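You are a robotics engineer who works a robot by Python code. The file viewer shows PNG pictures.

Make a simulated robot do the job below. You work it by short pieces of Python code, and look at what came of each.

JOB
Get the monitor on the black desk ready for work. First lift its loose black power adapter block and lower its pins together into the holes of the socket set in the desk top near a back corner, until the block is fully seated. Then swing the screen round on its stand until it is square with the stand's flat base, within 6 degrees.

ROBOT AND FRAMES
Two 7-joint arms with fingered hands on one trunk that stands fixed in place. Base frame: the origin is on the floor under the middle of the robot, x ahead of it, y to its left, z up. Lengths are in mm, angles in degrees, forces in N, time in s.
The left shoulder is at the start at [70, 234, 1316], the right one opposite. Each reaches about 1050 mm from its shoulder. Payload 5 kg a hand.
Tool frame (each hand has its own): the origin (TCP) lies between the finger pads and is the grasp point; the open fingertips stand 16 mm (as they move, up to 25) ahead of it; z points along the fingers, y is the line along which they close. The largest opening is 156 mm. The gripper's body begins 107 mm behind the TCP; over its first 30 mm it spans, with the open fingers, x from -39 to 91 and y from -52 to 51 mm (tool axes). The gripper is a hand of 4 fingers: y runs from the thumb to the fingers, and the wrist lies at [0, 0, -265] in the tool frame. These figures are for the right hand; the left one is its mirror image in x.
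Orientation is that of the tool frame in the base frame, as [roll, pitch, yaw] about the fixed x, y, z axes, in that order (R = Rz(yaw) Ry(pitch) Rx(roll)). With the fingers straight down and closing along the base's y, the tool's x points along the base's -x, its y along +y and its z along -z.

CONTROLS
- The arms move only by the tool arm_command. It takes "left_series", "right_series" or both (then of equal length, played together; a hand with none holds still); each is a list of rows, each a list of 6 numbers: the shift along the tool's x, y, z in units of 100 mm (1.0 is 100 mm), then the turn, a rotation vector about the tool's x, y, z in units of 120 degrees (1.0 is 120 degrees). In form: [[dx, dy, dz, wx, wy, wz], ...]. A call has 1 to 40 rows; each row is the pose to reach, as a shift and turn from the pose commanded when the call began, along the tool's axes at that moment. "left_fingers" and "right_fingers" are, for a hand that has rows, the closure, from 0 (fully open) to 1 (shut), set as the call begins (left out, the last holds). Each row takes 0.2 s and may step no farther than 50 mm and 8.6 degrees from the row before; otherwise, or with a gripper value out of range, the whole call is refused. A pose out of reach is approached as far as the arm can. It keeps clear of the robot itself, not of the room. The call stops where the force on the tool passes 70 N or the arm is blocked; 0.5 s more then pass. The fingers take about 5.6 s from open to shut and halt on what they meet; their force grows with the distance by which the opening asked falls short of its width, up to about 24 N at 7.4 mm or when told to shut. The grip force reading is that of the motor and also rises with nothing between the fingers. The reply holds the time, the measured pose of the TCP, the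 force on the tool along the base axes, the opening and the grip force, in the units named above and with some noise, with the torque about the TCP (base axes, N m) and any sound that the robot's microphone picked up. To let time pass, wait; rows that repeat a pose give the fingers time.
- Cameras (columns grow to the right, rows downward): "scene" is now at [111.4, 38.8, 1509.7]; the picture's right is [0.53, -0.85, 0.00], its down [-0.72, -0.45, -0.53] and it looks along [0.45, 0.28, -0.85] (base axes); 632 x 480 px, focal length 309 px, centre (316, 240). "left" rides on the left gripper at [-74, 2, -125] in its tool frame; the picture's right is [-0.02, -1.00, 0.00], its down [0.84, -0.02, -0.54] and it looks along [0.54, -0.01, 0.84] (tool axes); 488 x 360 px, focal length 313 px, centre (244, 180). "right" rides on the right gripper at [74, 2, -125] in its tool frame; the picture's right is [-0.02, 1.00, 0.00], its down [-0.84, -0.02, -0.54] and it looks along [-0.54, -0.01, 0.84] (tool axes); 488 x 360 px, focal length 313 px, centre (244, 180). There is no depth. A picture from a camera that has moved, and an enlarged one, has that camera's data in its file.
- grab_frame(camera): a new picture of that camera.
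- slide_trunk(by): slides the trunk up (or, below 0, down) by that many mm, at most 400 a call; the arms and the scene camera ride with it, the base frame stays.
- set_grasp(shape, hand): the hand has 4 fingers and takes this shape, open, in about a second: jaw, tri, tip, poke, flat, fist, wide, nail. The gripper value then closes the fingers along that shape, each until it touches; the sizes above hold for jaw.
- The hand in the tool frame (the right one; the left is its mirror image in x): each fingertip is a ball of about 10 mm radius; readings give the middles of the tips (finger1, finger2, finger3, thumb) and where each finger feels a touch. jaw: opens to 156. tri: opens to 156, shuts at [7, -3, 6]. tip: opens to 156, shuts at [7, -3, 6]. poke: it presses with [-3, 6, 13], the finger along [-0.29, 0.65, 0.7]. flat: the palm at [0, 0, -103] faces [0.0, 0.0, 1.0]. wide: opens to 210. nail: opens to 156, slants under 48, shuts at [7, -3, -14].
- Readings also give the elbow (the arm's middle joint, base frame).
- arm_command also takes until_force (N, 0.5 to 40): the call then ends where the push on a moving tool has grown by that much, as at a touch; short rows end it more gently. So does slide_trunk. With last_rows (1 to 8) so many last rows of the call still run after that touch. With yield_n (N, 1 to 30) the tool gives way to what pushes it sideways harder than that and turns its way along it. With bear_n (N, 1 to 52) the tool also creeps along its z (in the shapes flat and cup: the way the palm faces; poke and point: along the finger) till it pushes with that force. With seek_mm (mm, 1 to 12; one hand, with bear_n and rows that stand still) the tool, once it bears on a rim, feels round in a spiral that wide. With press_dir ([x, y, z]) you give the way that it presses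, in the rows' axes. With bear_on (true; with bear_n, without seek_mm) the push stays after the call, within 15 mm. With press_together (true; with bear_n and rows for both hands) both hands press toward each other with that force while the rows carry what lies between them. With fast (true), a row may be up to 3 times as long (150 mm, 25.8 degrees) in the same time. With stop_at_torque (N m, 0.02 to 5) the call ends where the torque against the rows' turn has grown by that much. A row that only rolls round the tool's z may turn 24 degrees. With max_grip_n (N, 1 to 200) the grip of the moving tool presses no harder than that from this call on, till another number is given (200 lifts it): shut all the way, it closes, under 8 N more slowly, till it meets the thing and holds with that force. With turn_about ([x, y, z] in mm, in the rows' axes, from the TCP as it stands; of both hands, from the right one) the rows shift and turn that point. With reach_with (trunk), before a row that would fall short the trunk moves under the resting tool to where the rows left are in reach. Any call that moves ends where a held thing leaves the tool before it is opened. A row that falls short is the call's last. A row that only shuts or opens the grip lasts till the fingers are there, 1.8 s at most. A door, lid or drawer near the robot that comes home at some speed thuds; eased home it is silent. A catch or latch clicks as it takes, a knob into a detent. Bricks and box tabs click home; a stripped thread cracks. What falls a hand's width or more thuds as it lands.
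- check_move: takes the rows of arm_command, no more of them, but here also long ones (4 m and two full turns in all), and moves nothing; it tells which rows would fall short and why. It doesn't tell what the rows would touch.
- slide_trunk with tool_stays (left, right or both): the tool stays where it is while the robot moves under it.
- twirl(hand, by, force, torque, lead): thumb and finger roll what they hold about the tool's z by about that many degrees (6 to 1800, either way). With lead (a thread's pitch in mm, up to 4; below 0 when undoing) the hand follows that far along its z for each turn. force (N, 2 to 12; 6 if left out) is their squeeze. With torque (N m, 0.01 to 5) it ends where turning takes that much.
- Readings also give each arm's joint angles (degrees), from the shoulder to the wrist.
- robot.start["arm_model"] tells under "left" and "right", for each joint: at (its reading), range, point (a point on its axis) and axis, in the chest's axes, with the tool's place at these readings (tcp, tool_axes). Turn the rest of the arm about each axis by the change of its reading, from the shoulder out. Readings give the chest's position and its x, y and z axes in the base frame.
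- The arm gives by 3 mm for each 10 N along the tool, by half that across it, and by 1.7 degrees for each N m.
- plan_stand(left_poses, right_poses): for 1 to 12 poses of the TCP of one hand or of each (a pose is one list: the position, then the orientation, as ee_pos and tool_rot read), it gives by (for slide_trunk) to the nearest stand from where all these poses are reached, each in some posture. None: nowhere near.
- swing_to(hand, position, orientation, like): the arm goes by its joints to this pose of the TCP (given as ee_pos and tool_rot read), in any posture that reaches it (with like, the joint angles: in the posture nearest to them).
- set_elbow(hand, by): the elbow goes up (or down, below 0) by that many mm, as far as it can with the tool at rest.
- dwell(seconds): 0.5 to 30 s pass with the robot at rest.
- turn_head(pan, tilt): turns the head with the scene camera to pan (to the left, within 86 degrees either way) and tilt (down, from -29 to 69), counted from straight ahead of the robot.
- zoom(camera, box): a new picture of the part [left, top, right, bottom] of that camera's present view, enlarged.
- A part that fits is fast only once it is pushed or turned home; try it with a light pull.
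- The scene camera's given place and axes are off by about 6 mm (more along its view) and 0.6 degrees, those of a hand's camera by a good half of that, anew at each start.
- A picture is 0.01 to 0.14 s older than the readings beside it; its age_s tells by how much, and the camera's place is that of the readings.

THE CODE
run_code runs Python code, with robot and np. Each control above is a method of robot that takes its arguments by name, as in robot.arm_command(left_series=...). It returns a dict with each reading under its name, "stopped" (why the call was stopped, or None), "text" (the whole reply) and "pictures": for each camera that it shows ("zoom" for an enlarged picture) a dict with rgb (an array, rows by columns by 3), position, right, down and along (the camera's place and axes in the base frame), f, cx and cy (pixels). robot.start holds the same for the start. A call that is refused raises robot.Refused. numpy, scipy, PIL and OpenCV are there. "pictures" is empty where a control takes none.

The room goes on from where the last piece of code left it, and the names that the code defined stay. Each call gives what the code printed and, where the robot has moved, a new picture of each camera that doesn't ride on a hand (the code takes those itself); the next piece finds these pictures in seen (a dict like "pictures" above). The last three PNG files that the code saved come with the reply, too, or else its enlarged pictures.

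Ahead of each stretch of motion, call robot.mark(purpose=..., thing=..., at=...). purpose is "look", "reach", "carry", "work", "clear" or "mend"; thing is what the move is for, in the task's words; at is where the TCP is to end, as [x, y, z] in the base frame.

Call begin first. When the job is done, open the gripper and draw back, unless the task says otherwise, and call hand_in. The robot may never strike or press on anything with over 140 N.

Request:
begin()

```text
The code runs in /workdir/runs/start0.
time_s: 0.0
left_ee_pos: [356.0, 484.3, 1154.6]
left_tool_rot: [180.0, 0.1, -179.9]
left_contact_force: [-0.5, 1.1, 0.3]
left_moment: [-0.01, 0.0, 0.0]
left_opening: 155.8
left_gripper_force: 0.0
left_shape: jaw
left_fingertips: [[-21.8, 88.1, 6.7], [22.6, 88.3, 6.1], [22.1, -88.6, 6.0], [-21.9, -88.0, 6.4]]
left_joint angles: [48.3, 128.5, -49.2, 121.5, -66.1, 82.2, -89.7]
left_elbow: [-66.5, 524.6, 1467.7]
right_ee_pos: [532.0, 45.6, 1132.4]
right_tool_rot: [-180.0, 0.0, 180.0]
right_contact_force: [-0.4, -0.4, -0.4]
right_moment: [-0.01, 0.0, 0.0]
right_opening: 156.2
right_gripper_force: 0.0
right_shape: jaw
right_fingertips: [[21.9, 87.2, 6.0], [-22.5, 87.3, 6.0], [-22.6, -87.2, 6.0], [21.8, -86.4, 5.8]]
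right_joint angles: [73.9, 21.5, -64.6, 111.5, 82.3, -113.1, -5.0]
right_elbow: [399.4, -335.5, 1238.6]
trunk travel left (down, up): [-702.0, 238.0]
chest position: [-0.5, 1.0, 1316.3]
chest axes: [[1.0, 0.0, -0.0001], [0.0, 1.0, -0.0002], [0.0001, 0.0002, 1.0]]
head pan, tilt: [32.2, 57.7]
at 0 s; pictures: scene
```

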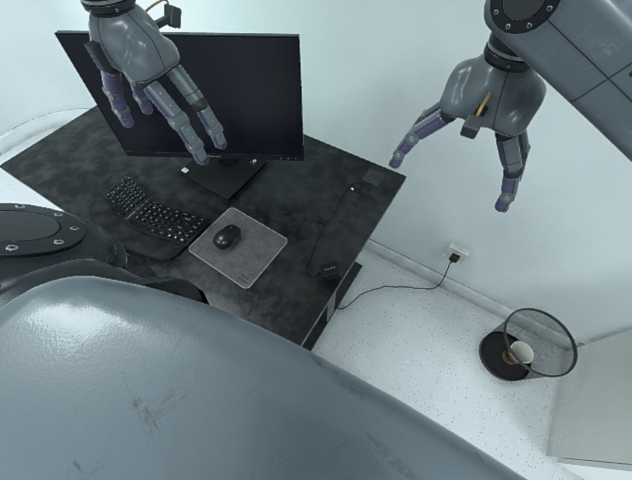

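```python
from PIL import Image
import json
print({k:v for k,v in robot.start.items() if k not in('pictures','text')})
p=robot.start['pictures']['scene']
print({k:v for k,v in p.items() if k!='rgb'})
def save(p,name,gamma=1.0,scale=1):
    a=np.asarray(p['rgb'] if isinstance(p,dict) else p).astype(float)/255
    im=Image.fromarray((255*a**gamma).astype(np.uint8))
    if scale!=1: im=im.resize((int(im.width*scale),int(im.height*scale)),Image.BICUBIC)
    im.save(name)
z1=robot.zoom(camera='scene',box=[270,150,430,310])['pictures']['zoom']
print({k:v for k,v in z1.items() if k!='rgb'},z1['rgb'].shape)
save(z1,'z1.png',0.6,1.5)
r0=robot.grab_frame(camera='right')['pictures']['right'];save(r0,'r0.png',0.7,2)
l0=robot.grab_frame(camera='left')['pictures']['left'];save(l0,'l0.png',0.7,2)
```

```text
{'stopped': None, 'time_s': 0.0, 'left_ee_pos': [356.0, 484.3, 1154.6], 'left_tool_rot': [180.0, 0.1, -179.9], 'left_contact_force': [-0.5, 1.1, 0.3], 'left_moment': [-0.01, 0.0, 0.0], 'left_opening': 155.8, 'left_gripper_force': 0.0, 'left_shape': 'jaw', 'left_fingertips': [[-21.8, 88.1, 6.7], [22.6, 88.3, 6.1], [22.1, -88.6, 6.0], [-21.9, -88.0, 6.4]], 'left_joint angles': [48.3, 128.5, -49.2, 121.5, -66.1, 82.2, -89.7], 'left_elbow': [-66.5, 524.6, 1467.7], 'right_ee_pos': [532.0, 45.6, 1132.4], 'right_tool_rot': [-180.0, 0.0, 180.0], 'right_contact_force': [-0.4, -0.4, -0.4], 'right_moment': [-0.01, 0.0, 0.0], 'right_opening': 156.2, 'right_gripper_force': 0.0, 'right_shape': 'jaw', 'right_fingertips': [[21.9, 87.2, 6.0], [-22.5, 87.3, 6.0], [-22.6, -87.2, 6.0], [21.8, -86.4, 5.8]], 'right_joint angles': [73.9, 21.5, -64.6, 111.5, 82.3, -113.1, -5.0], 'right_elbow': [399.4, -335.5, 1238.6], 'trunk travel left (down, up)': [-702.0, 238.0], 'chest position': [-0.5, 1.0, 1316.3],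 'chest axes': [[1.0, 0.0, -0.0001], [0.0, 1.0, -0.0002], [0.0001, 0.0002, 1.0]], 'head pan, tilt': [32.2, 57.7], 'arm_model': {'left': {'at': [48.32, 128.49, -49.24, 121.46, -66.12, 82.17, -89.66], 'range': [[-66.0, 170.0], [-23.0, 147.0], [-147.0, 147.0], [2.0, 144.0], [-164.0, 164.0], [-115.0, 115.0], [-172.0, 172.0]], 'point': [[69.9, 156.7, 0.1], [69.9, 233.3, 0.1], [20.8, 315.8, 43.8], [-64.7, 523.8, 148.7], [71.2, 552.9, 143.5], [355.5, 483.3, 104.3], [355.5, 483.3, 49.3]], 'axis': [[0.0, -1.0, -0.0002], [0.6649, -0.0001, 0.747], [0.4649, -0.7826, -0.414], [-0.1219, 0.4066, -0.9054], [-0.9907, 0.0064, 0.1362], [0.0066, 1.0, 0.001], [-0.0001, -0.001, 1.0]], 'slides': [False, False, False, False, False, False, False], 'tcp': [355.5, 483.5, -160.4], 'tool_axes': [[-1.0, 0.0007, -0.0001], [0.0007, 1.0, 0.001], [0.0001, 0.001, -1.0]]}, 'right': {'at': [73.92, 21.48, -64.62, 111.46, 82.32, -113.1, -4.98], 'range': [[-66.0, 170.0], [-23.0, 147.0], [-147.0, 147.0], [2.0, 144.0], [-164.0, 164.0], [-115.0, 115.0], [-172.0, 172.0]], 'point': [[69.9, -157.2, 0.1], [69.9, -233.8, 0.0], [164.1, -272.4, -27.1], [398.4, -334.9, -80.0], [441.7, -212.1, -30.9], [532.0, 45.4, 81.9], [532.0, 45.4, 26.9]], 'axis': [[0.0, -1.0, -0.0002], [-0.2768, 0.0002, -0.9609], [0.8942, -0.3661, -0.2577], [0.0993, -0.399, 0.9116], [0.0792, 0.9164, 0.3924], [0.9963, -0.0862, 0.0003], [0.0003, 0.0001, -1.0]], 'slides': [False, False, False, False, False, False, False], 'tcp': [532.1, 45.4, -182.8], 'tool_axes': [[-1.0, -0.0007, -0.0003], [-0.0007, 1.0, 0.0001], [0.0003, 0.0001, -1.0]]}}}
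{'position': array([ 111.4,   38.8, 1509.7]), 'right': array([ 5.326e-01, -8.464e-01,  1.000e-04]), 'down': array([-0.7158, -0.4505, -0.5335]), 'along': array([ 0.4516,  0.2841, -0.8458]), 'f': 309.4, 'cx': 316.0, 'cy': 240.0, 'age_s': 0.035}
{'position': array([ 111.4,   38.8, 1509.7]), 'right': array([ 5.326e-01, -8.464e-01,  1.000e-04]), 'down': array([-0.7158, -0.4505, -0.5335]), 'along': array([ 0.4516,  0.2841, -0.8458]), 'f': 928.2, 'cx': 214.0, 'cy': 270.0, 'age_s': 0.035} (480, 632, 3)
at 0 s; pictures: z1.png, r0.png, l0.png
```

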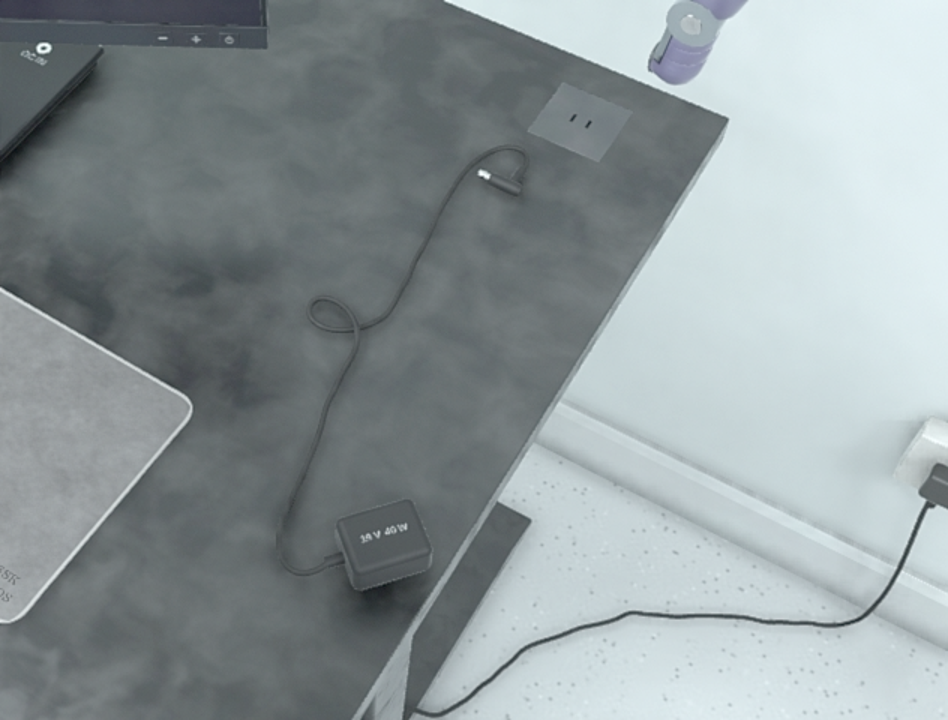

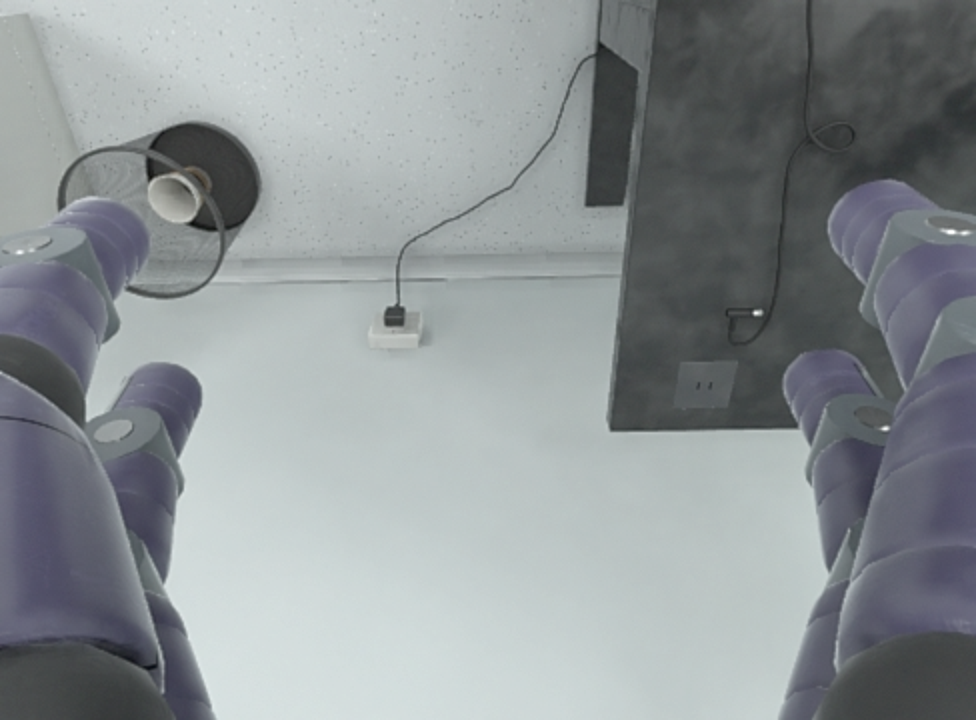

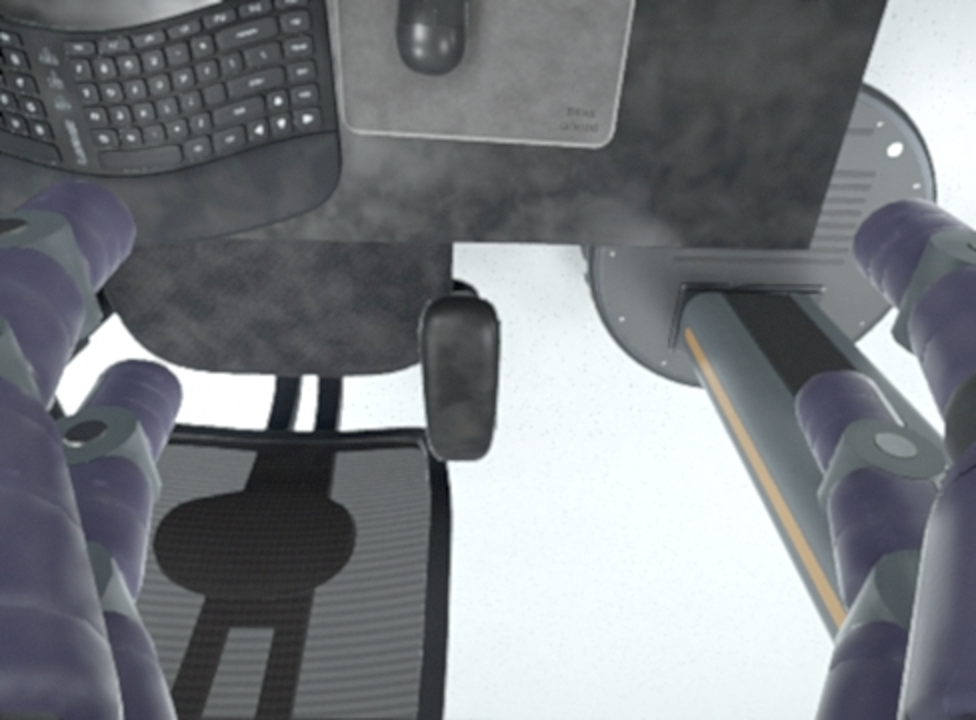

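```python
def Z(cam,box,name=None,gamma=0.6,scale=1.5):
    z=robot.zoom(camera=cam,box=box)['pictures']['zoom']
    if name: save(z,name,gamma,scale)
    return z
za=Z('scene',[303,250,356,290],'za.png')
zs=Z('scene',[344,158,397,198],'zs.png')
zr=Z('right',[320,160,400,220],'zr.png',scale=2)
for z in (za,zs,zr): print({k:v for k,v in z.items() if k!='rgb'},z['rgb'].shape)
```

```text
{'position': array([ 111.4,   38.8, 1509.7]), 'right': array([ 5.326e-01, -8.464e-01,  1.000e-04]), 'down': array([-0.7158, -0.4505, -0.5335]), 'along': array([ 0.4516,  0.2841, -0.8458]), 'f': 3689.3, 'cx': 155.0, 'cy': -117.7, 'age_s': 0.035} (480, 632, 3)
{'position': array([ 111.4,   38.8, 1509.7]), 'right': array([ 5.326e-01, -8.464e-01,  1.000e-04]), 'down': array([-0.7158, -0.4505, -0.5335]), 'along': array([ 0.4516,  0.2841, -0.8458]), 'f': 3689.3, 'cx': -333.9, 'cy': 979.3, 'age_s': 0.035} (480, 632, 3)
{'position': array([ 459.7,   45.8, 1258. ]), 'right': array([ 2.260e-02,  9.997e-01, -4.000e-04]), 'down': array([ 0.838 , -0.0186,  0.5454]), 'along': array([ 0.5453, -0.0127, -0.8381]), 'f': 1878.0, 'cx': -452.0, 'cy': 120.0, 'age_s': 0.034} (360, 488, 3)
at 0 s; pictures: za.png, zs.png, zr.png
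```

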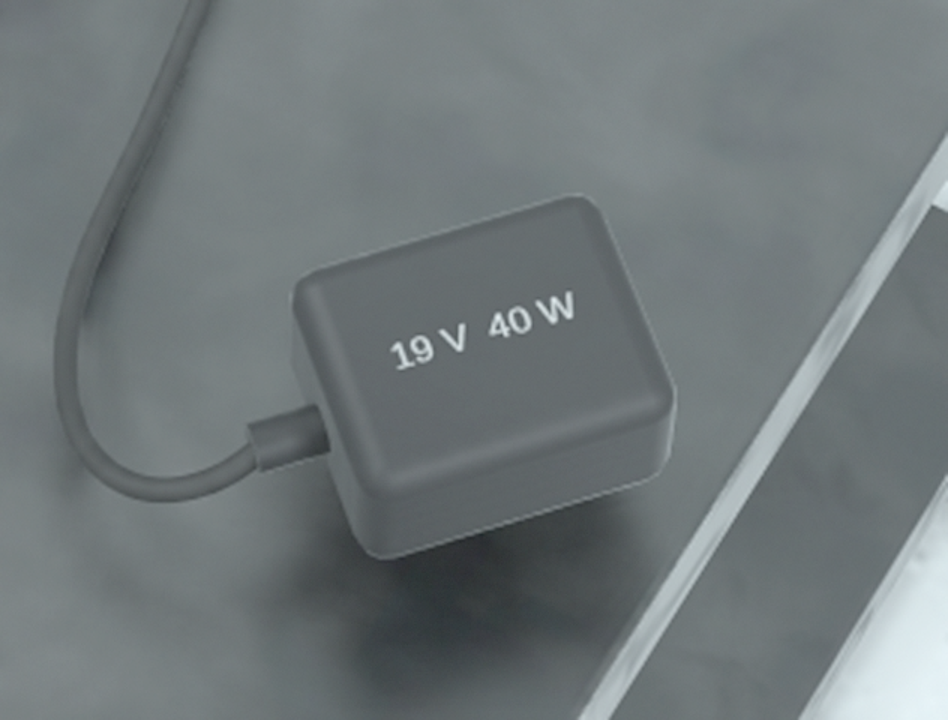

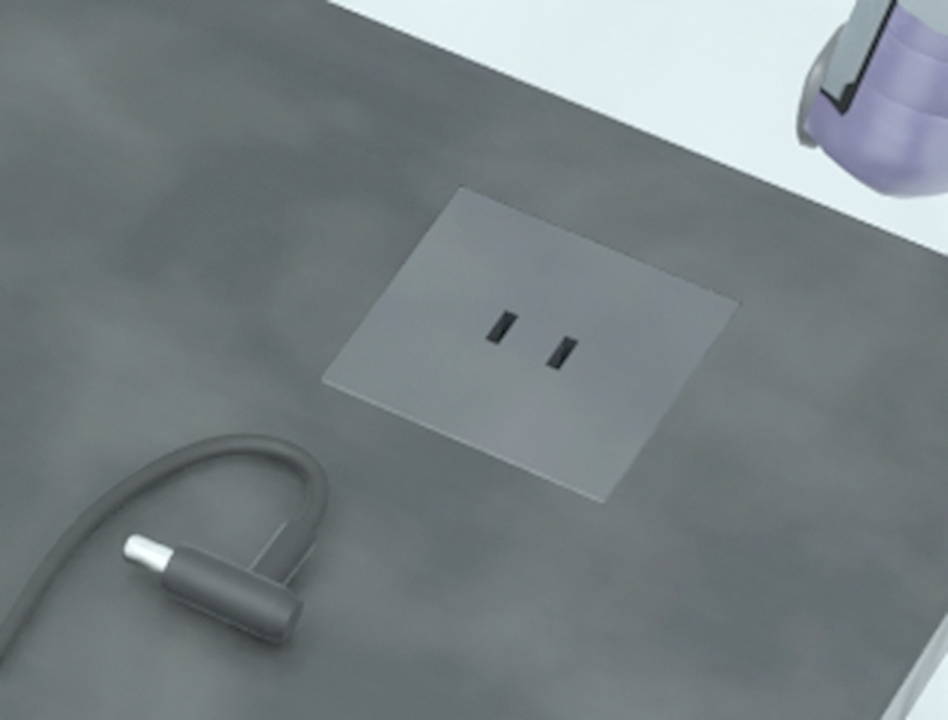

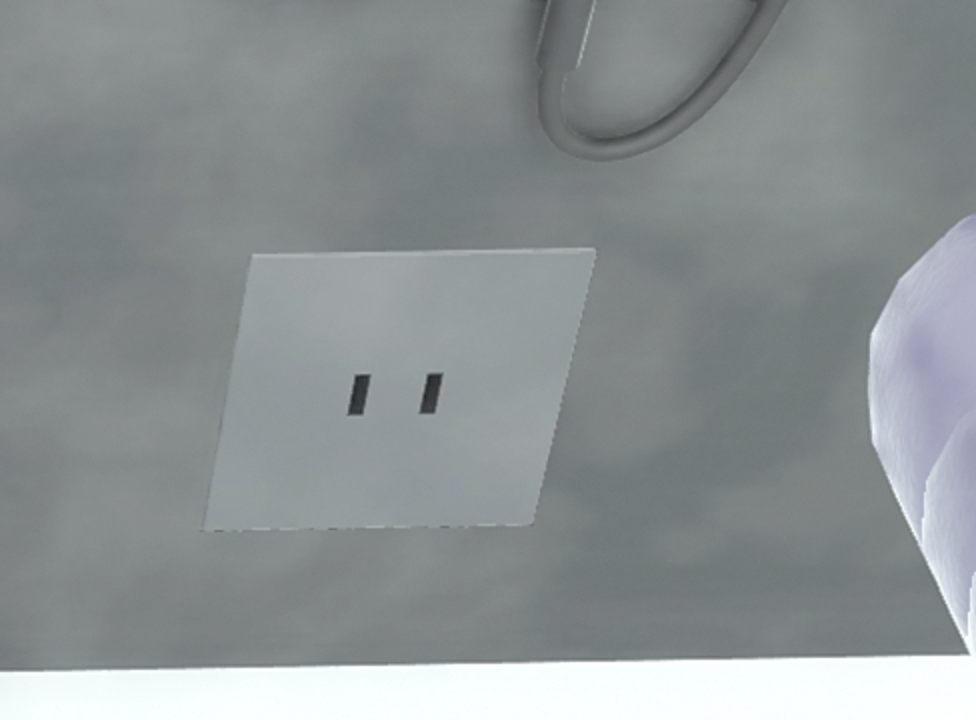

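```python
np.set_printoptions(precision=2,suppress=True)
def ray(p,u,v,s=1):
    u=u/s;v=v/s
    d=np.array(p['along'])+np.array(p['right'])*(u-p['cx'])/p['f']+np.array(p['down'])*(v-p['cy'])/p['f']
    return np.array(p['position'],float),d/np.linalg.norm(d)
def tri(*rays):
    A=np.zeros((3,3));b=np.zeros(3)
    for o,d in rays:
        M=np.eye(3)-np.outer(d,d);A+=M;b+=M@o
    x=np.linalg.solve(A,b)
    return x,[round(float(np.linalg.norm(np.cross(x-o,d))),2) for o,d in rays]
def onz(r,z):
    o,d=r;return o+d*(z-o[2])/d[2]
def proj(p,X,s=1):
    d=np.array(X,float)-p['position'];w=d@p['along']
    return np.array([p['cx']+p['f']*(d@p['right'])/w,p['cy']+p['f']*(d@p['down'])/w])*s
S=[(462,187),(740,303),(604,501),(322,379),(502,328),(562,353)]
Rr=[(533,524),(203,530),(252,255),(596,249),(431,393),(359,394)]
for a,b in zip(S,Rr): print(tri(ray(zs,*a,1.5),ray(zr,*b,2)))
print('desk corner',tri(ray(z1,728,119,1.5),ray(r0,610,431,2)))
print('front corner',tri(ray(p,299,345),ray(l0,810,248,2)))
zm=Z('scene',[170,135,290,225],'zm.png')
zm2=Z('scene',[40,10,320,215],'zm2.png')
zl=Z('left',[240,0,488,180],'zl.png',scale=2)
```

```text
(array([874.14, 295.23, 728.72]), [5.03, 5.03])
(array([864.5 , 232.92, 740.22]), [4.88, 4.88])
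(array([807.06, 233.05, 739.66]), [4.48, 4.48])
(array([814.75, 294.62, 729.39]), [4.78, 4.78])
(array([841.7 , 270.58, 732.64]), [4.83, 4.83])
(array([839.5 , 257.17, 735.43]), [4.82, 4.82])
desk corner (array([875.36, 165.7 , 760.95]), [4.78, 4.78])
front corner (array([228.3 , 180.62, 756.77]), [18.63, 18.63])
at 0 s; pictures: zm.png, zm2.png, zl.png
```

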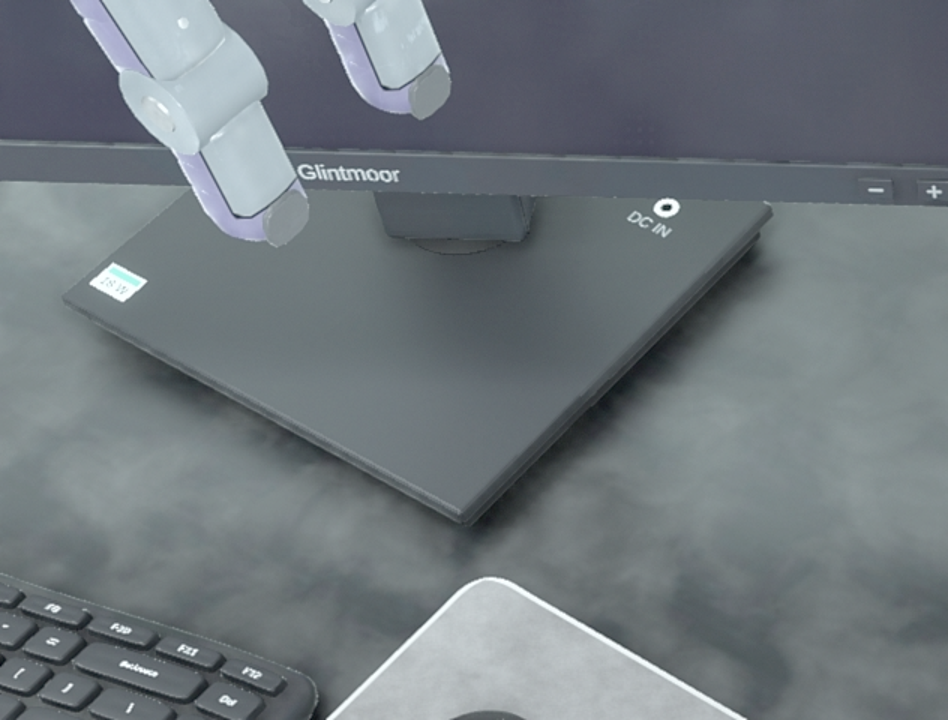

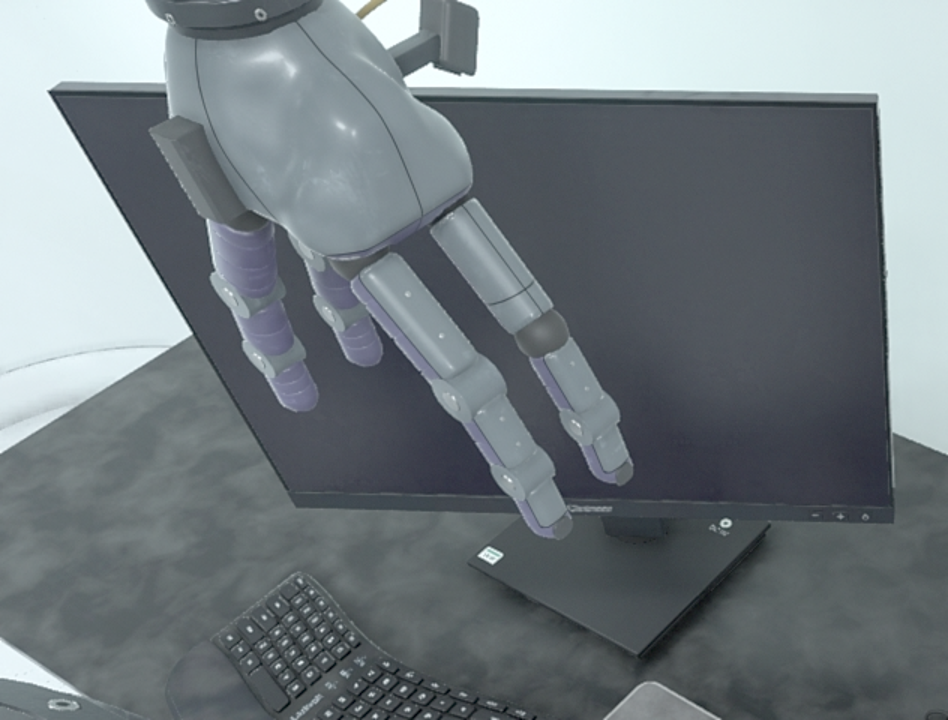

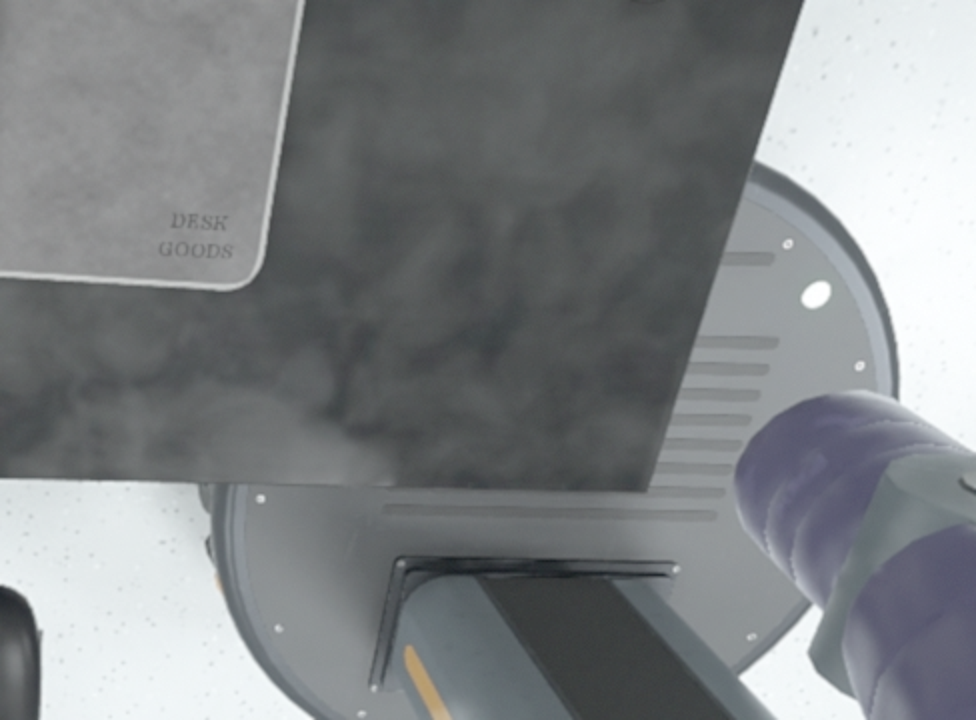

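```python
zp=Z('scene',[165,205,285,295],'zp.png')
zq=Z('left',[120,0,340,160],'zq.png',scale=2)
zf=Z('scene',[380,110,530,222],'zf.png',gamma=1)
```

```text
at 0 s; pictures: zp.png, zq.png, zf.png
```

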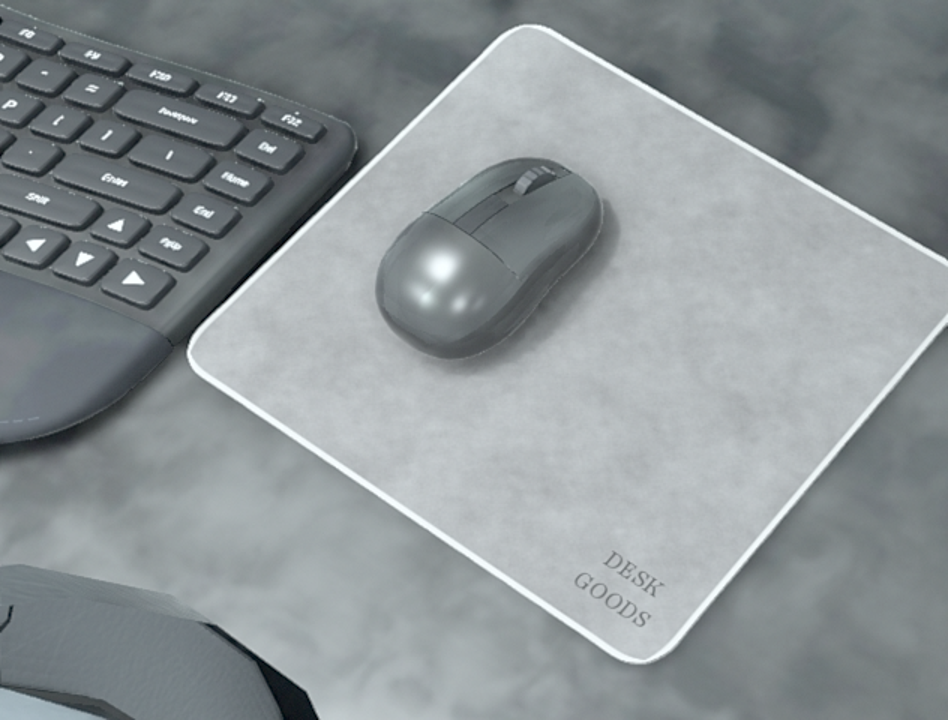

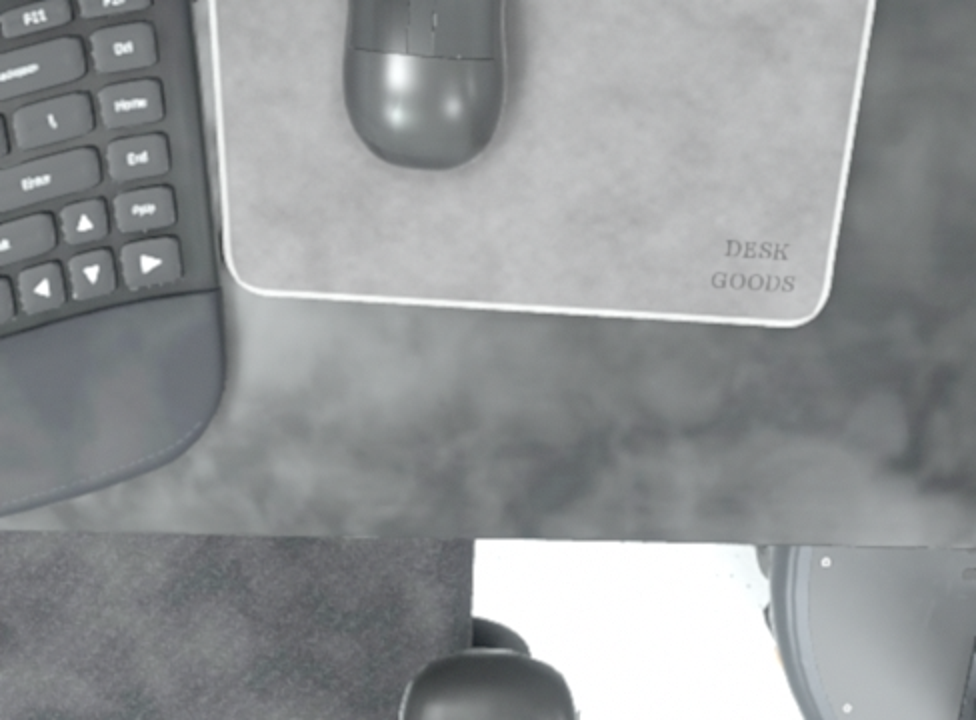

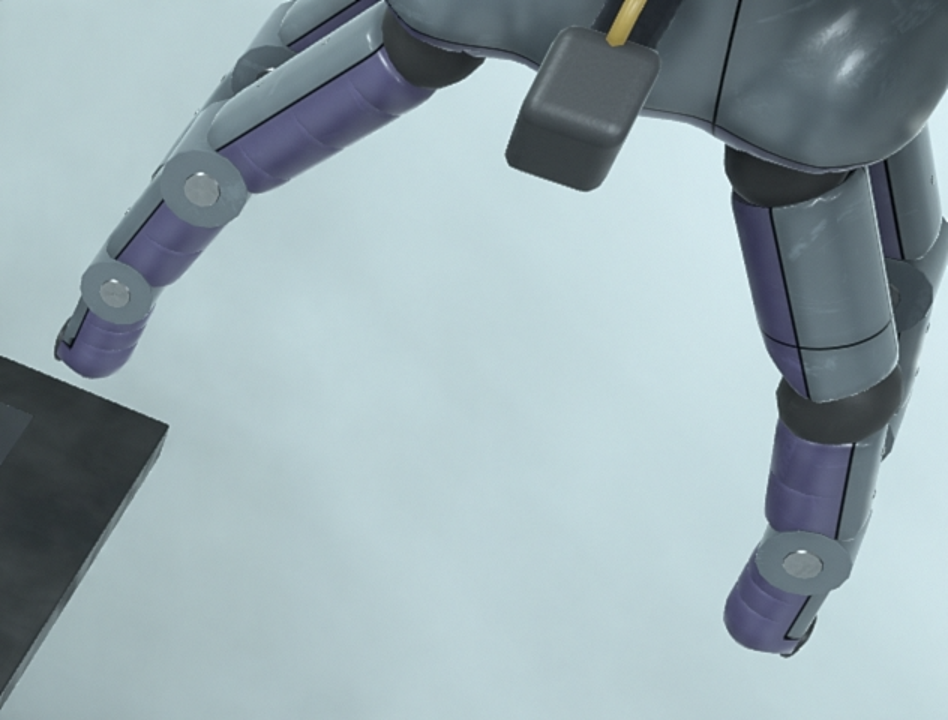

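```python
from scipy.spatial.transform import Rotation as Rot
from scipy.optimize import least_squares
def RM(e): return Rot.from_euler('xyz',e,degrees=True).as_matrix()
def corr(p,e):
    C=np.array([p['right'],p['down'],p['along']]).T
    C2=C@Rot.from_rotvec(np.radians(e[3:6])).as_matrix()
    q=dict(p);q['position']=np.array(p['position'])+C@e[:3]
    q['right'],q['down'],q['along']=C2.T
    return q
st=robot.start
def tipw(r,h,i): return np.array(r[h+'_ee_pos'])+RM(r[h+'_tool_rot'])@np.array(r[h+'_fingertips'][i])
# obs: name, cam, pic, u,v,scale,sigma px
obs=[]
for i,(a,b) in enumerate(zip(S,Rr)):
    obs+= [(f's{i}','scene',zs,*a,1.5,2),(f's{i}','right',zr,*b,2,2)]
obs+=[('dc','scene',z1,728,119,1.5,1.5),('dc','right',r0,610,431,2,1.5)]
obs+=[('loop','scene',z1,357,330,1.5,2),('loop','right',r0,808,137,2,2)]
for n,a,b in [('desk',(633,574),(757,250)),('goods',(612,600),(753,282)),('kr',(134,280),(150,263)),('ku',(116,226),(85,223)),('kd',(84,259),(92,274)),('kl',(36,245),(42,288)),('del',(267,147),(123,48))]:
    obs+=[(n,'scene',zp,*a,1.5,2),(n,'left',zq,*b,2,2)]
known={'rt0':tipw(st,'right',0),'rt3':tipw(st,'right',3)}
obs+=[('rt0','scene',zf,97,343,1.5,5),('rt3','scene',zf,767,613,1.5,5)]
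for i in range(4): print(i,proj(zm2,tipw(st,'left',i),1.5))
for i,uv in zip(range(4),[(362,346),(297,391),(549,518),(610,466)]):
    known[f'lt{i}']=tipw(st,'left',i);obs.append((f'lt{i}','scene',zm2,*uv,1.5,4))
zc={**{f's{i}':(0.7,0.3) for i in range(6)},'dc':(0,.3),'loop':(3,1.5),'desk':(3,1),'goods':(3,1)}
cams=['scene','left','right']
def BA():
    names=sorted({o[0] for o in obs}-set(known))
    X0=[]
    for n in names:
        rs=[ray(o[2],o[3],o[4],o[5]) for o in obs if o[0]==n]
        X0.append(tri(*rs)[0] if len(rs)>1 else onz(rs[0],740))
    def f(x):
        E={c:x[6*i:6*i+6] for i,c in enumerate(cams)};H=x[18];P=dict(zip(names,x[19:].reshape(-1,3)));P.update(known)
        r=[]
        for n,c,pic,u,v,s,sg in obs: r+=list((proj(corr(pic,E[c]),P[n],s)-[u,v])/sg)
        for n,(dz,sg) in zc.items(): r.append((P[n][2]-H-dz)/sg)
        r+=list(E['scene']/[3.5,3.5,6,.4,.4,.4])+list(E['left']/[2,2,3,.22,.22,.22])+list(E['right']/[2,2,3,.22,.22,.22])
        return np.array(r)
    s=least_squares(f,np.r_[np.zeros(18),740,np.ravel(X0)])
    x=s.x;cov=np.linalg.inv(s.jac.T@s.jac)
    E={c:x[6*i:6*i+6] for i,c in enumerate(cams)}
    print('cost',s.cost,len(s.fun)-len(x),'H',x[18],np.sqrt(cov[18,18]));print(E)
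    return E,x[18],dict(zip(names,x[19:].reshape(-1,3)))
E,H,P=BA();print(P)
```

```text
0 [372.73 360.28]
1 [307.48 403.55]
2 [555.7  528.53]
3 [615.67 475.89]
cost 7.565113366823815 36 H 719.8705488381163 4.1181953562989335
{'scene': array([ 0.05,  2.4 ,  9.94, -0.22, -0.19,  0.39]), 'left': array([ 0.38, -1.61,  1.98,  0.14,  0.03,  0.14]), 'right': array([ 1.63, -0.92, -2.05,  0.15,  0.24, -0.07])}
{'dc': array([903.75, 175.79, 719.87]), 'del': array([382.23, 631.35, 735.37]), 'desk': array([318.69, 404.01, 723.  ]), 'goods': array([307.05, 404.16, 722.89]), 'kd': array([307.78, 652.78, 737.13]), 'kl': array([302.57, 671.95, 738.  ]), 'kr': array([311.54, 631.41, 735.29]), 'ku': array([325.12, 653.18, 736.7 ]), 'loop': array([589.17, 312.61, 722.46]), 's0': array([872.43, 299.06, 720.57]), 's1': array([872.65, 239.99, 720.57]), 's2': array([813.63, 240.07, 720.58]), 's3': array([813.52, 298.85, 720.56]), 's4': array([843.16, 275.78, 720.56]), 's5': array([843.21, 263.19, 720.57])}
at 0 s; pictures: none, as the robot has not moved
```

```python
zac=corr(za,E['scene'])
for zt in (755,765):
    c=[onz(ray(zac,u,v,1.5),zt) for u,v in [(290,276),(592,188),(680,408),(374,499)]]
    print(zt,c,[np.linalg.norm(c[i]-c[(i+1)%4]) for i in range(4)],[np.degrees(np.arctan2(*(c[(i+1)%4]-c[i])[[1,0]])) for i in range(4)],np.mean(c,0))
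    for zb in (745,740,735,730,720): print(zb,proj(zac,[*c[3][:2],zb],1.5),proj(zac,[*c[2][:2],zb],1.5))
zmc=corr(zm,E['scene']);zm2c=corr(zm2,E['scene'])
b=[onz(ray(zmc,u,v,1.5),H+14) for u,v in [(62,297),(465,515),(773,208)]]
print('base',b,np.degrees(np.arctan2(*(b[0]-b[1])[[1,0]])),np.degrees(np.arctan2(*(b[2]-b[1])[[1,0]])))
print('column',[onz(ray(zmc,u,v,1.5),H+16) for u,v in [(387,237),(527,240),(460,254)]])
for z in (800,820,840,860):
    a=[onz(ray(zm2c,u,v,1.5),z) for u,v in [(296,505),(894,522)]];print(z,a,np.linalg.norm(a[0]-a[1]),np.degrees(np.arctan2(*(a[0]-a[1])[[1,0]])))
for z in (1100,1130,1160,1190):
    a=[onz(ray(zm2c,u,v,1.5),z) for u,v in [(49,91),(877,103)]];print(z,a,np.linalg.norm(a[0]-a[1]),np.degrees(np.arctan2(*(a[0]-a[1])[[1,0]])))
z1c=corr(z1,E['scene'])
cab=np.array([onz(ray(z1c,u,v,1.5),H+2) for u,v in [(325,565),(300,574),(281,550),(293,500),(320,430),(355,350),(350,315),(322,297),(311,315),(345,331),(390,310),(420,255),(450,190),(480,158),(510,147),(526,160),(515,185)]])
print(cab,np.linalg.norm(np.diff(cab,axis=0),axis=1).sum())
```

```text
755 [array([443.21, 240.97, 755.  ]), array([480.26, 209.73, 755.  ]), array([455.  , 180.05, 755.  ]), array([418.31, 211.08, 755.  ])] [np.float64(48.46376118965696), np.float64(38.97163184221818), np.float64(48.05387753716902), np.float64(38.90277937838401)] [np.float64(-40.13869217417997), np.float64(-130.39400159849248), np.float64(139.77881916816298), np.float64(50.20929705107505)] [449.2  210.45 755.  ]
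745 [372.84 527.53] [675.74 437.21]
740 [372.33 541.62] [673.7  451.63]
735 [371.83 555.58] [671.68 465.91]
730 [371.33 569.39] [669.68 480.05]
720 [370.34 596.59] [665.74 507.91]
765 [array([438.79, 238.28, 765.  ]), array([475.35, 207.46, 765.  ]), array([450.43, 178.17, 765.  ]), array([414.23, 208.79, 765.  ])] [np.float64(47.813252341302245), np.float64(38.44853188617116), np.float64(47.40887038608653), np.float64(38.38060360023513)] [np.float64(-40.1386921741799), np.float64(-130.39400159849257), np.float64(139.77881916816298), np.float64(50.209297051075)] [444.7  208.17 765.  ]
745 [371.8  556.33] [671.57 466.69]
740 [371.29 570.32] [669.54 481.01]
735 [370.79 584.17] [667.54 495.18]
730 [370.3  597.88] [665.56 509.22]
720 [369.32 624.88] [661.65 536.87]
base [array([502.43, 841.72, 733.87]), array([500.91, 614.71, 733.87]), array([706.15, 612.99, 733.87])] 89.61653960761092 -0.4784947719107663
column [array([601.95, 744.56, 735.87]), array([632.61, 691.22, 735.87]), array([610.78, 710.59, 735.87])]
800 [array([436.54, 966.29, 800.  ]), array([716.94, 466.48, 800.  ])] 573.0895431684327 119.29262649062545
820 [array([427.33, 939.84, 820.  ]), array([699.72, 454.31, 820.  ])] 556.7158625780055 119.29262649062545
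840 [array([418.12, 913.39, 840.  ]), array([682.5 , 442.14, 840.  ])] 540.3421819875781 119.29262649062545
860 [array([408.91, 886.94, 860.  ]), array([665.28, 429.97, 860.  ])] 523.9685013971508 119.29262649062545
1100 [array([ 509.41, 1106.85, 1100.  ]), array([ 829.5,  541.5, 1100. ])] 649.6753222155019 119.51681406038432
1130 [array([ 479.77, 1026.88, 1130.  ]), array([ 775.85,  503.92, 1130.  ])] 600.9512684262409 119.51681406038435
1160 [array([ 450.13,  946.9 , 1160.  ]), array([ 722.2 ,  466.35, 1160.  ])] 552.2272146369799 119.51681406038435
1190 [array([ 420.49,  866.93, 1190.  ]), array([ 668.56,  428.78, 1190.  ])] 503.50316084771873 119.51681406038435
[[427.34 238.65 721.87]
 [414.12 248.47 721.87]
 [421.68 267.2  721.87]
 [455.09 279.73 721.87]
 [507.86 292.55 721.87]
 [573.79 305.82 721.87]
 [596.85 323.81 721.87]
 [599.75 348.28 721.87]
 [582.77 346.6  721.87]
 [583.6  319.74 721.87]
 [614.93 302.58 721.87]
 [667.33 308.82 721.87]
 [730.84 320.01 721.87]
 [769.54 316.19 721.87]
 [790.82 302.37 721.87]
 [785.65 286.3  721.87]
 [759.91 281.93 721.87]] 551.9467180133598
at 0 s; pictures: none, as the robot has not moved
```

```python
def eul(R): return Rot.from_matrix(R).as_euler('xyz',degrees=True)
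def Rz(a): return Rot.from_euler('z',a,degrees=True).as_matrix()
def Ry(a): return Rot.from_euler('y',a,degrees=True).as_matrix()
def Rx(a): return Rot.from_euler('x',a,degrees=True).as_matrix()
def down(az): return Rz(az)@np.diag([1.,-1,-1])   # tool x toward azimuth az
def pose(p,R): return [float(v) for v in (*p,*eul(R))]
for az in (90,180,270):
  for t in (0,5,10,15,25):
    R=Ry(-t)@down(az)
    r=robot.plan_stand(left_poses=[pose([843,269,742],R),pose([843,269,790],R)])
    print(az,t,R[:,2],r['text'][:200])
rc=corr(r0,E['right'])
print('wall',onz(ray(rc,500,255,2),0),onz(ray(rc,300,259,2),0))
print('desk front corner',onz(ray(corr(zl,E['left']),647,491,2),H))
AM=st['arm_model']
def fk(h,q,chest=np.array([0,0,1316.3])):
    m=AM[h];T=np.eye(4);pts=[]
    for i in range(7):
        a=np.array(m['axis'][i]);a/=np.linalg.norm(a);pt=np.array(m['point'][i])
        pts.append(T[:3,:3]@pt+T[:3,3]+chest)
        Ri=Rot.from_rotvec(a*np.radians(q[i]-m['at'][i])).as_matrix()
        Ti=np.eye(4);Ti[:3,:3]=Ri;Ti[:3,3]=pt-Ri@pt;T=T@Ti
    return T[:3,:3]@m['tcp']+T[:3,3]+chest,T[:3,:3]@np.array(m['tool_axes']).T,np.array(pts)
for e in (2,10,20,30,40,50,60):
    q=list(AM['left']['at']);q[3]=e;_,_,pts=fk('left',q);print(e,np.linalg.norm(pts[5]-pts[1]))
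```

```text
90 0 [ 0.  0. -1.] by: None
90 5 [ 0.09  0.   -1.  ] by: None
90 10 [ 0.17  0.   -0.98] by: -300.0
90 15 [ 0.26  0.   -0.97] by: -300.0
90 25 [ 0.42  0.   -0.91] by: -300.0
180 0 [ 0.  0. -1.] by: None
180 5 [ 0.09  0.   -1.  ] by: None
180 10 [ 0.17  0.   -0.98] by: -300.0
180 15 [ 0.26  0.   -0.97] by: -300.0
180 25 [ 0.42  0.   -0.91] by: -300.0
270 0 [ 0.  0. -1.] by: None
270 5 [ 0.09  0.   -1.  ] by: None
270 10 [ 0.17  0.   -0.98] by: -300.0
270 15 [ 0.26  0.   -0.97] by: -300.0
270 25 [ 0.42  0.   -0.91] by: -300.0
wall [1002.94   65.8     0.  ] [1003.39 -367.78    0.  ]
desk front corner [199.44 173.13 719.87]
2 777.0328216460715
10 774.8706774228108
20 766.9134551669391
30 753.1781862603779
40 733.7726883574418
50 708.8497208316637
60 678.6063240907124
at 0 s; pictures: scene
```

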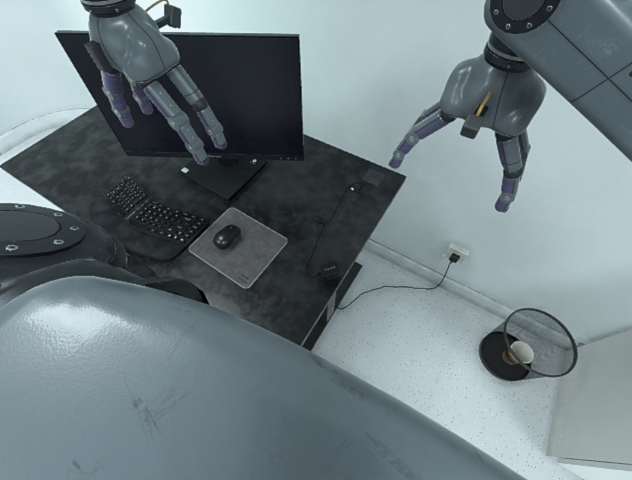

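```python
from scipy.spatial.transform import Slerp
from scipy.interpolate import CubicSpline
last=st
def cur(h): return np.array(last[h+'_ee_pos'],float),RM(last[h+'_tool_rot'])
def show(r,hs=('left',)):
    global last
    last=r
    print('t',r['time_s'],'stopped',r['stopped'],'chest',r.get('chest position'))
    for k,v in r.items():
        if any(k.startswith(h) for h in hs) or not(k.startswith(('left','right','chest','trunk','head')) or k in('text','pictures','time_s','stopped')): print('  ',k,v)
def rows_from(p0,R0,poses):
    return [[*map(float,R0.T@(p-p0)/100),*map(float,np.degrees(Rot.from_matrix(R0.T@R).as_rotvec())/120)] for p,R in poses]
def path(h,wps,n=None,vmax=40,wmax=7.5,ease=True):
    p0,R0=cur(h)
    ps=np.array([p0]+[np.array(w[0],float) for w in wps]);Rs=Rot.from_matrix([R0]+[w[1] for w in wps])
    d=[max(np.linalg.norm(ps[i+1]-ps[i])/vmax,np.degrees((Rs[i].inv()*Rs[i+1]).magnitude())/wmax,1e-3) for i in range(len(wps))]
    t=np.r_[0,np.cumsum(d)];T=t[-1]
    sp=CubicSpline(t,ps,bc_type='natural');sl=Slerp(t,Rs)
    N=n or max(2,int(np.ceil(T))+2)
    while True:
        w=np.ones(N)
        if ease and N>=5: w[0]=w[-1]=.35;w[1]=w[-2]=.75
        s=np.minimum(np.cumsum(w)/w.sum()*T,T)
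        po=[(sp(x),sl(x).as_matrix()) for x in s]
        al=[(p0,R0)]+po
        ok=all(np.linalg.norm(a[0]-b[0])<49 and np.degrees(Rot.from_matrix(a[1].T@b[1]).magnitude())<8.4 for a,b in zip(al,al[1:]))
        if ok or n: break
        N+=1
    assert ok
    return rows_from(p0,R0,po)
robot.mark(purpose='reach',thing='black power adapter block',at=[356,484,905])
show(robot.slide_trunk(by=-250),('left','right'))
RR=Rx(47)@down(270)
print(RR)
rr=path('right',[([620,-29,829],RR)]);lr=path('left',[([445,209,835],down(140))],n=len(rr))
print(len(rr),robot.check_move(left_series=lr,right_series=rr)['text'])
sc=robot.grab_frame(camera='scene')['pictures']['scene']
def ZP(cam,X,w=None,name=None,gamma=0.6):
    pic=robot.grab_frame(camera=cam)['pictures'][cam]
    Hh,W=pic['rgb'].shape[:2]
    w=w or W/6;hh=w*Hh/W
    u,v=proj(corr(pic,E[cam]),X)
    u=np.clip(u,w/2,W-w/2);v=np.clip(v,hh/2,Hh-hh/2)
    return Z(cam,[int(round(a)) for a in (u-w/2,v-hh/2,u+w/2,v+hh/2)],name,gamma,1.5 if cam=='scene' else 2)
za2=ZP('scene',[445,209,745],70,'za2.png')
zs2=ZP('scene',[843,269,720],60,'zs2.png')
```

```text
t 3.7 stopped None chest [0.1, 0.6, 1064.8]
   left_ee_pos [355.5, 485.0, 907.4]
   left_tool_rot [180.0, 0.1, -179.9]
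   left_contact_force [0.0, 0.4, -0.4]
   left_moment [0.01, -0.01, 0.0]
   left_opening 155.8
   left_gripper_force 0.1
   left_shape jaw
   left_fingertips [[-21.8, 88.1, 6.7], [22.6, 88.3, 6.1], [22.1, -88.6, 6.0], [-21.9, -88.0, 6.4]]
   left_joint angles [48.3, 128.5, -49.1, 121.4, -66.0, 82.2, -89.7]
   left_elbow [-63.9, 523.9, 1212.2]
   right_ee_pos [532.0, 45.9, 882.6]
   right_tool_rot [-180.0, 0.0, 180.0]
   right_contact_force [-0.3, -0.7, -0.1]
   right_moment [0.02, -0.01, -0.03]
   right_opening 156.2
   right_gripper_force 0.1
   right_shape jaw
   right_fingertips [[21.9, 87.2, 6.0], [-22.5, 87.3, 6.0], [-22.6, -87.2, 6.0], [21.8, -86.4, 5.8]]
   right_joint angles [74.0, 21.4, -64.6, 111.4, 82.3, -113.1, -5.0]
   right_elbow [400.2, -334.7, 987.0]
[[-0.   -1.    0.  ]
 [-0.68  0.    0.73]
 [-0.73  0.   -0.68]]
16 every row is in reach
left fingertips at the last pose, as now bent (base frame): [[518.0, 261.0, 827.0], [484.0, 289.0, 827.0], [371.0, 154.0, 827.0], [404.0, 126.0, 827.0]]
right fingertips at the last pose, as now bent (base frame): [[533.0, -40.0, 810.0], [533.0, -10.0, 842.0], [707.0, -10.0, 842.0], [707.0, -40.0, 810.0]]
at 4 s; pictures: scene, za2.png, zs2.png
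```

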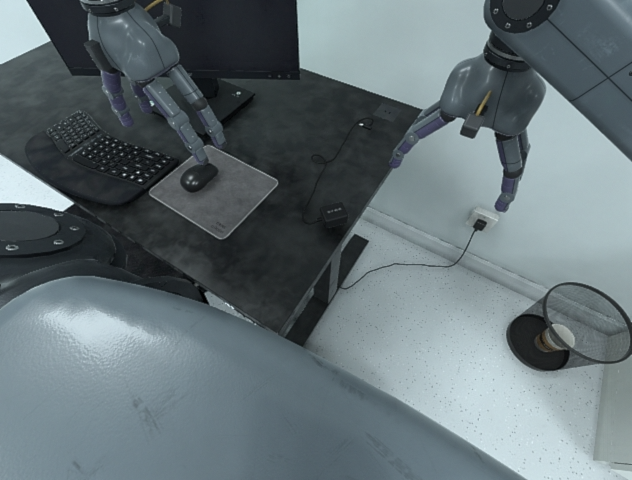

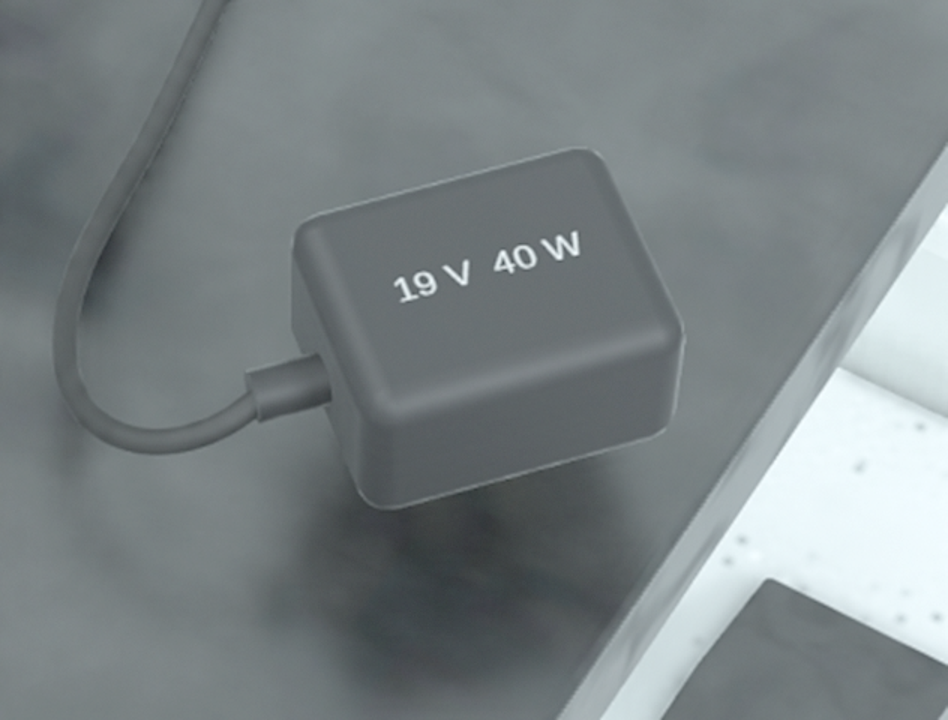

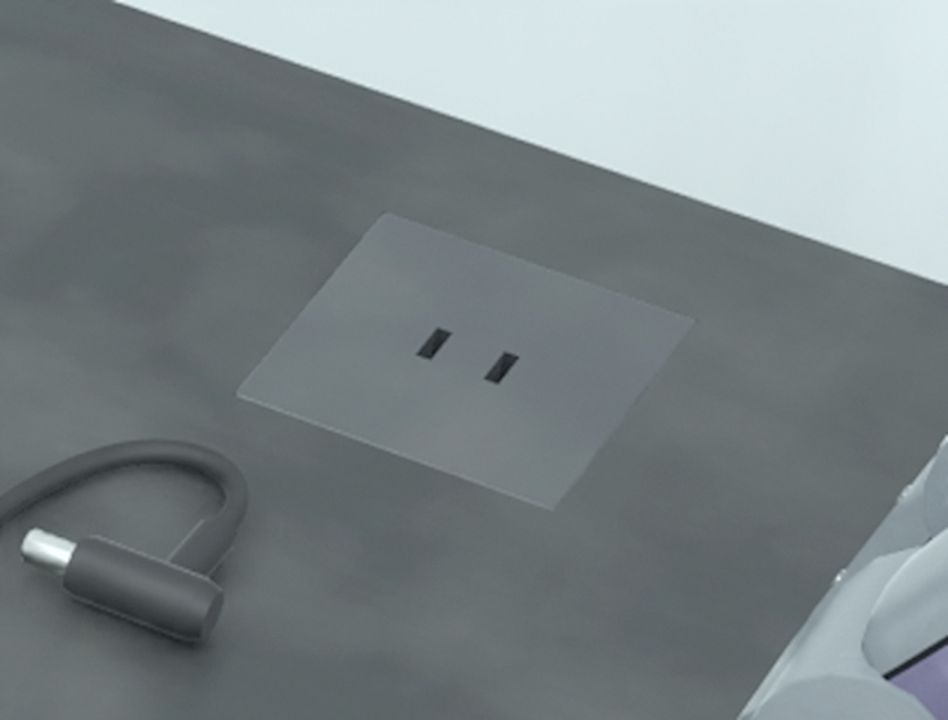

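```python
r1=robot.grab_frame(camera='right')['pictures']['right']
l1=robot.grab_frame(camera='left')['pictures']['left']
zm3=Z('scene',[150,30,310,150],None)
zm4=Z('scene',[10,0,170,120],None)
robot.mark(purpose='reach',thing='black power adapter block',at=[445,209,835])
show(robot.arm_command(left_series=lr,right_series=rr,left_fingers=0.58),('left','right'))
r2=robot.grab_frame(camera='right')['pictures']['right'];save(r2['rgb'][::-1,::-1],'r2.png',0.7,2)
l2=robot.grab_frame(camera='left')['pictures']['left'];save(l2,'l2.png',0.7,2)
ra=ZP('right',[445,209,740],None,'ra.png')
```

```text
t 7.3 stopped None chest [0.3, 0.4, 1064.6]
   left_ee_pos [445.6, 207.0, 834.4]
   left_tool_rot [-179.9, -0.3, 139.9]
   left_contact_force [0.2, 0.1, 0.8]
   left_moment [0.01, -0.01, 0.01]
   left_opening 65.4
   left_gripper_force 0.0
   left_shape jaw
   left_fingertips [[-22.0, 41.8, 7.1], [21.3, 42.1, 7.4], [21.6, -41.9, 7.3], [-21.9, -42.2, 6.1]]
   left_joint angles [51.1, 65.0, -43.2, 123.3, -97.4, 107.3, -79.5]
   left_elbow [218.8, 544.2, 979.4]
   right_ee_pos [620.6, -28.7, 829.2]
   right_tool_rot [-179.8, 47.2, -89.6]
   right_contact_force [0.5, 0.4, -0.5]
   right_moment [0.04, 0.06, 0.0]
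   right_opening 156.2
   right_gripper_force 0.1
   right_shape jaw
   right_fingertips [[21.9, 87.2, 6.0], [-22.5, 87.3, 6.0], [-22.6, -87.2, 6.0], [21.8, -86.4, 5.8]]
   right_joint angles [55.2, 50.3, -53.0, 109.9, 102.6, -68.5, -131.9]
   right_elbow [281.6, -487.8, 944.6]
   left joints allow a turn about the tool's z of [90.0, -250.0]
   right joints allow a turn about the tool's z of [310.0, -40.0]
at 7 s; pictures: scene, r2.png, l2.png, ra.png
```

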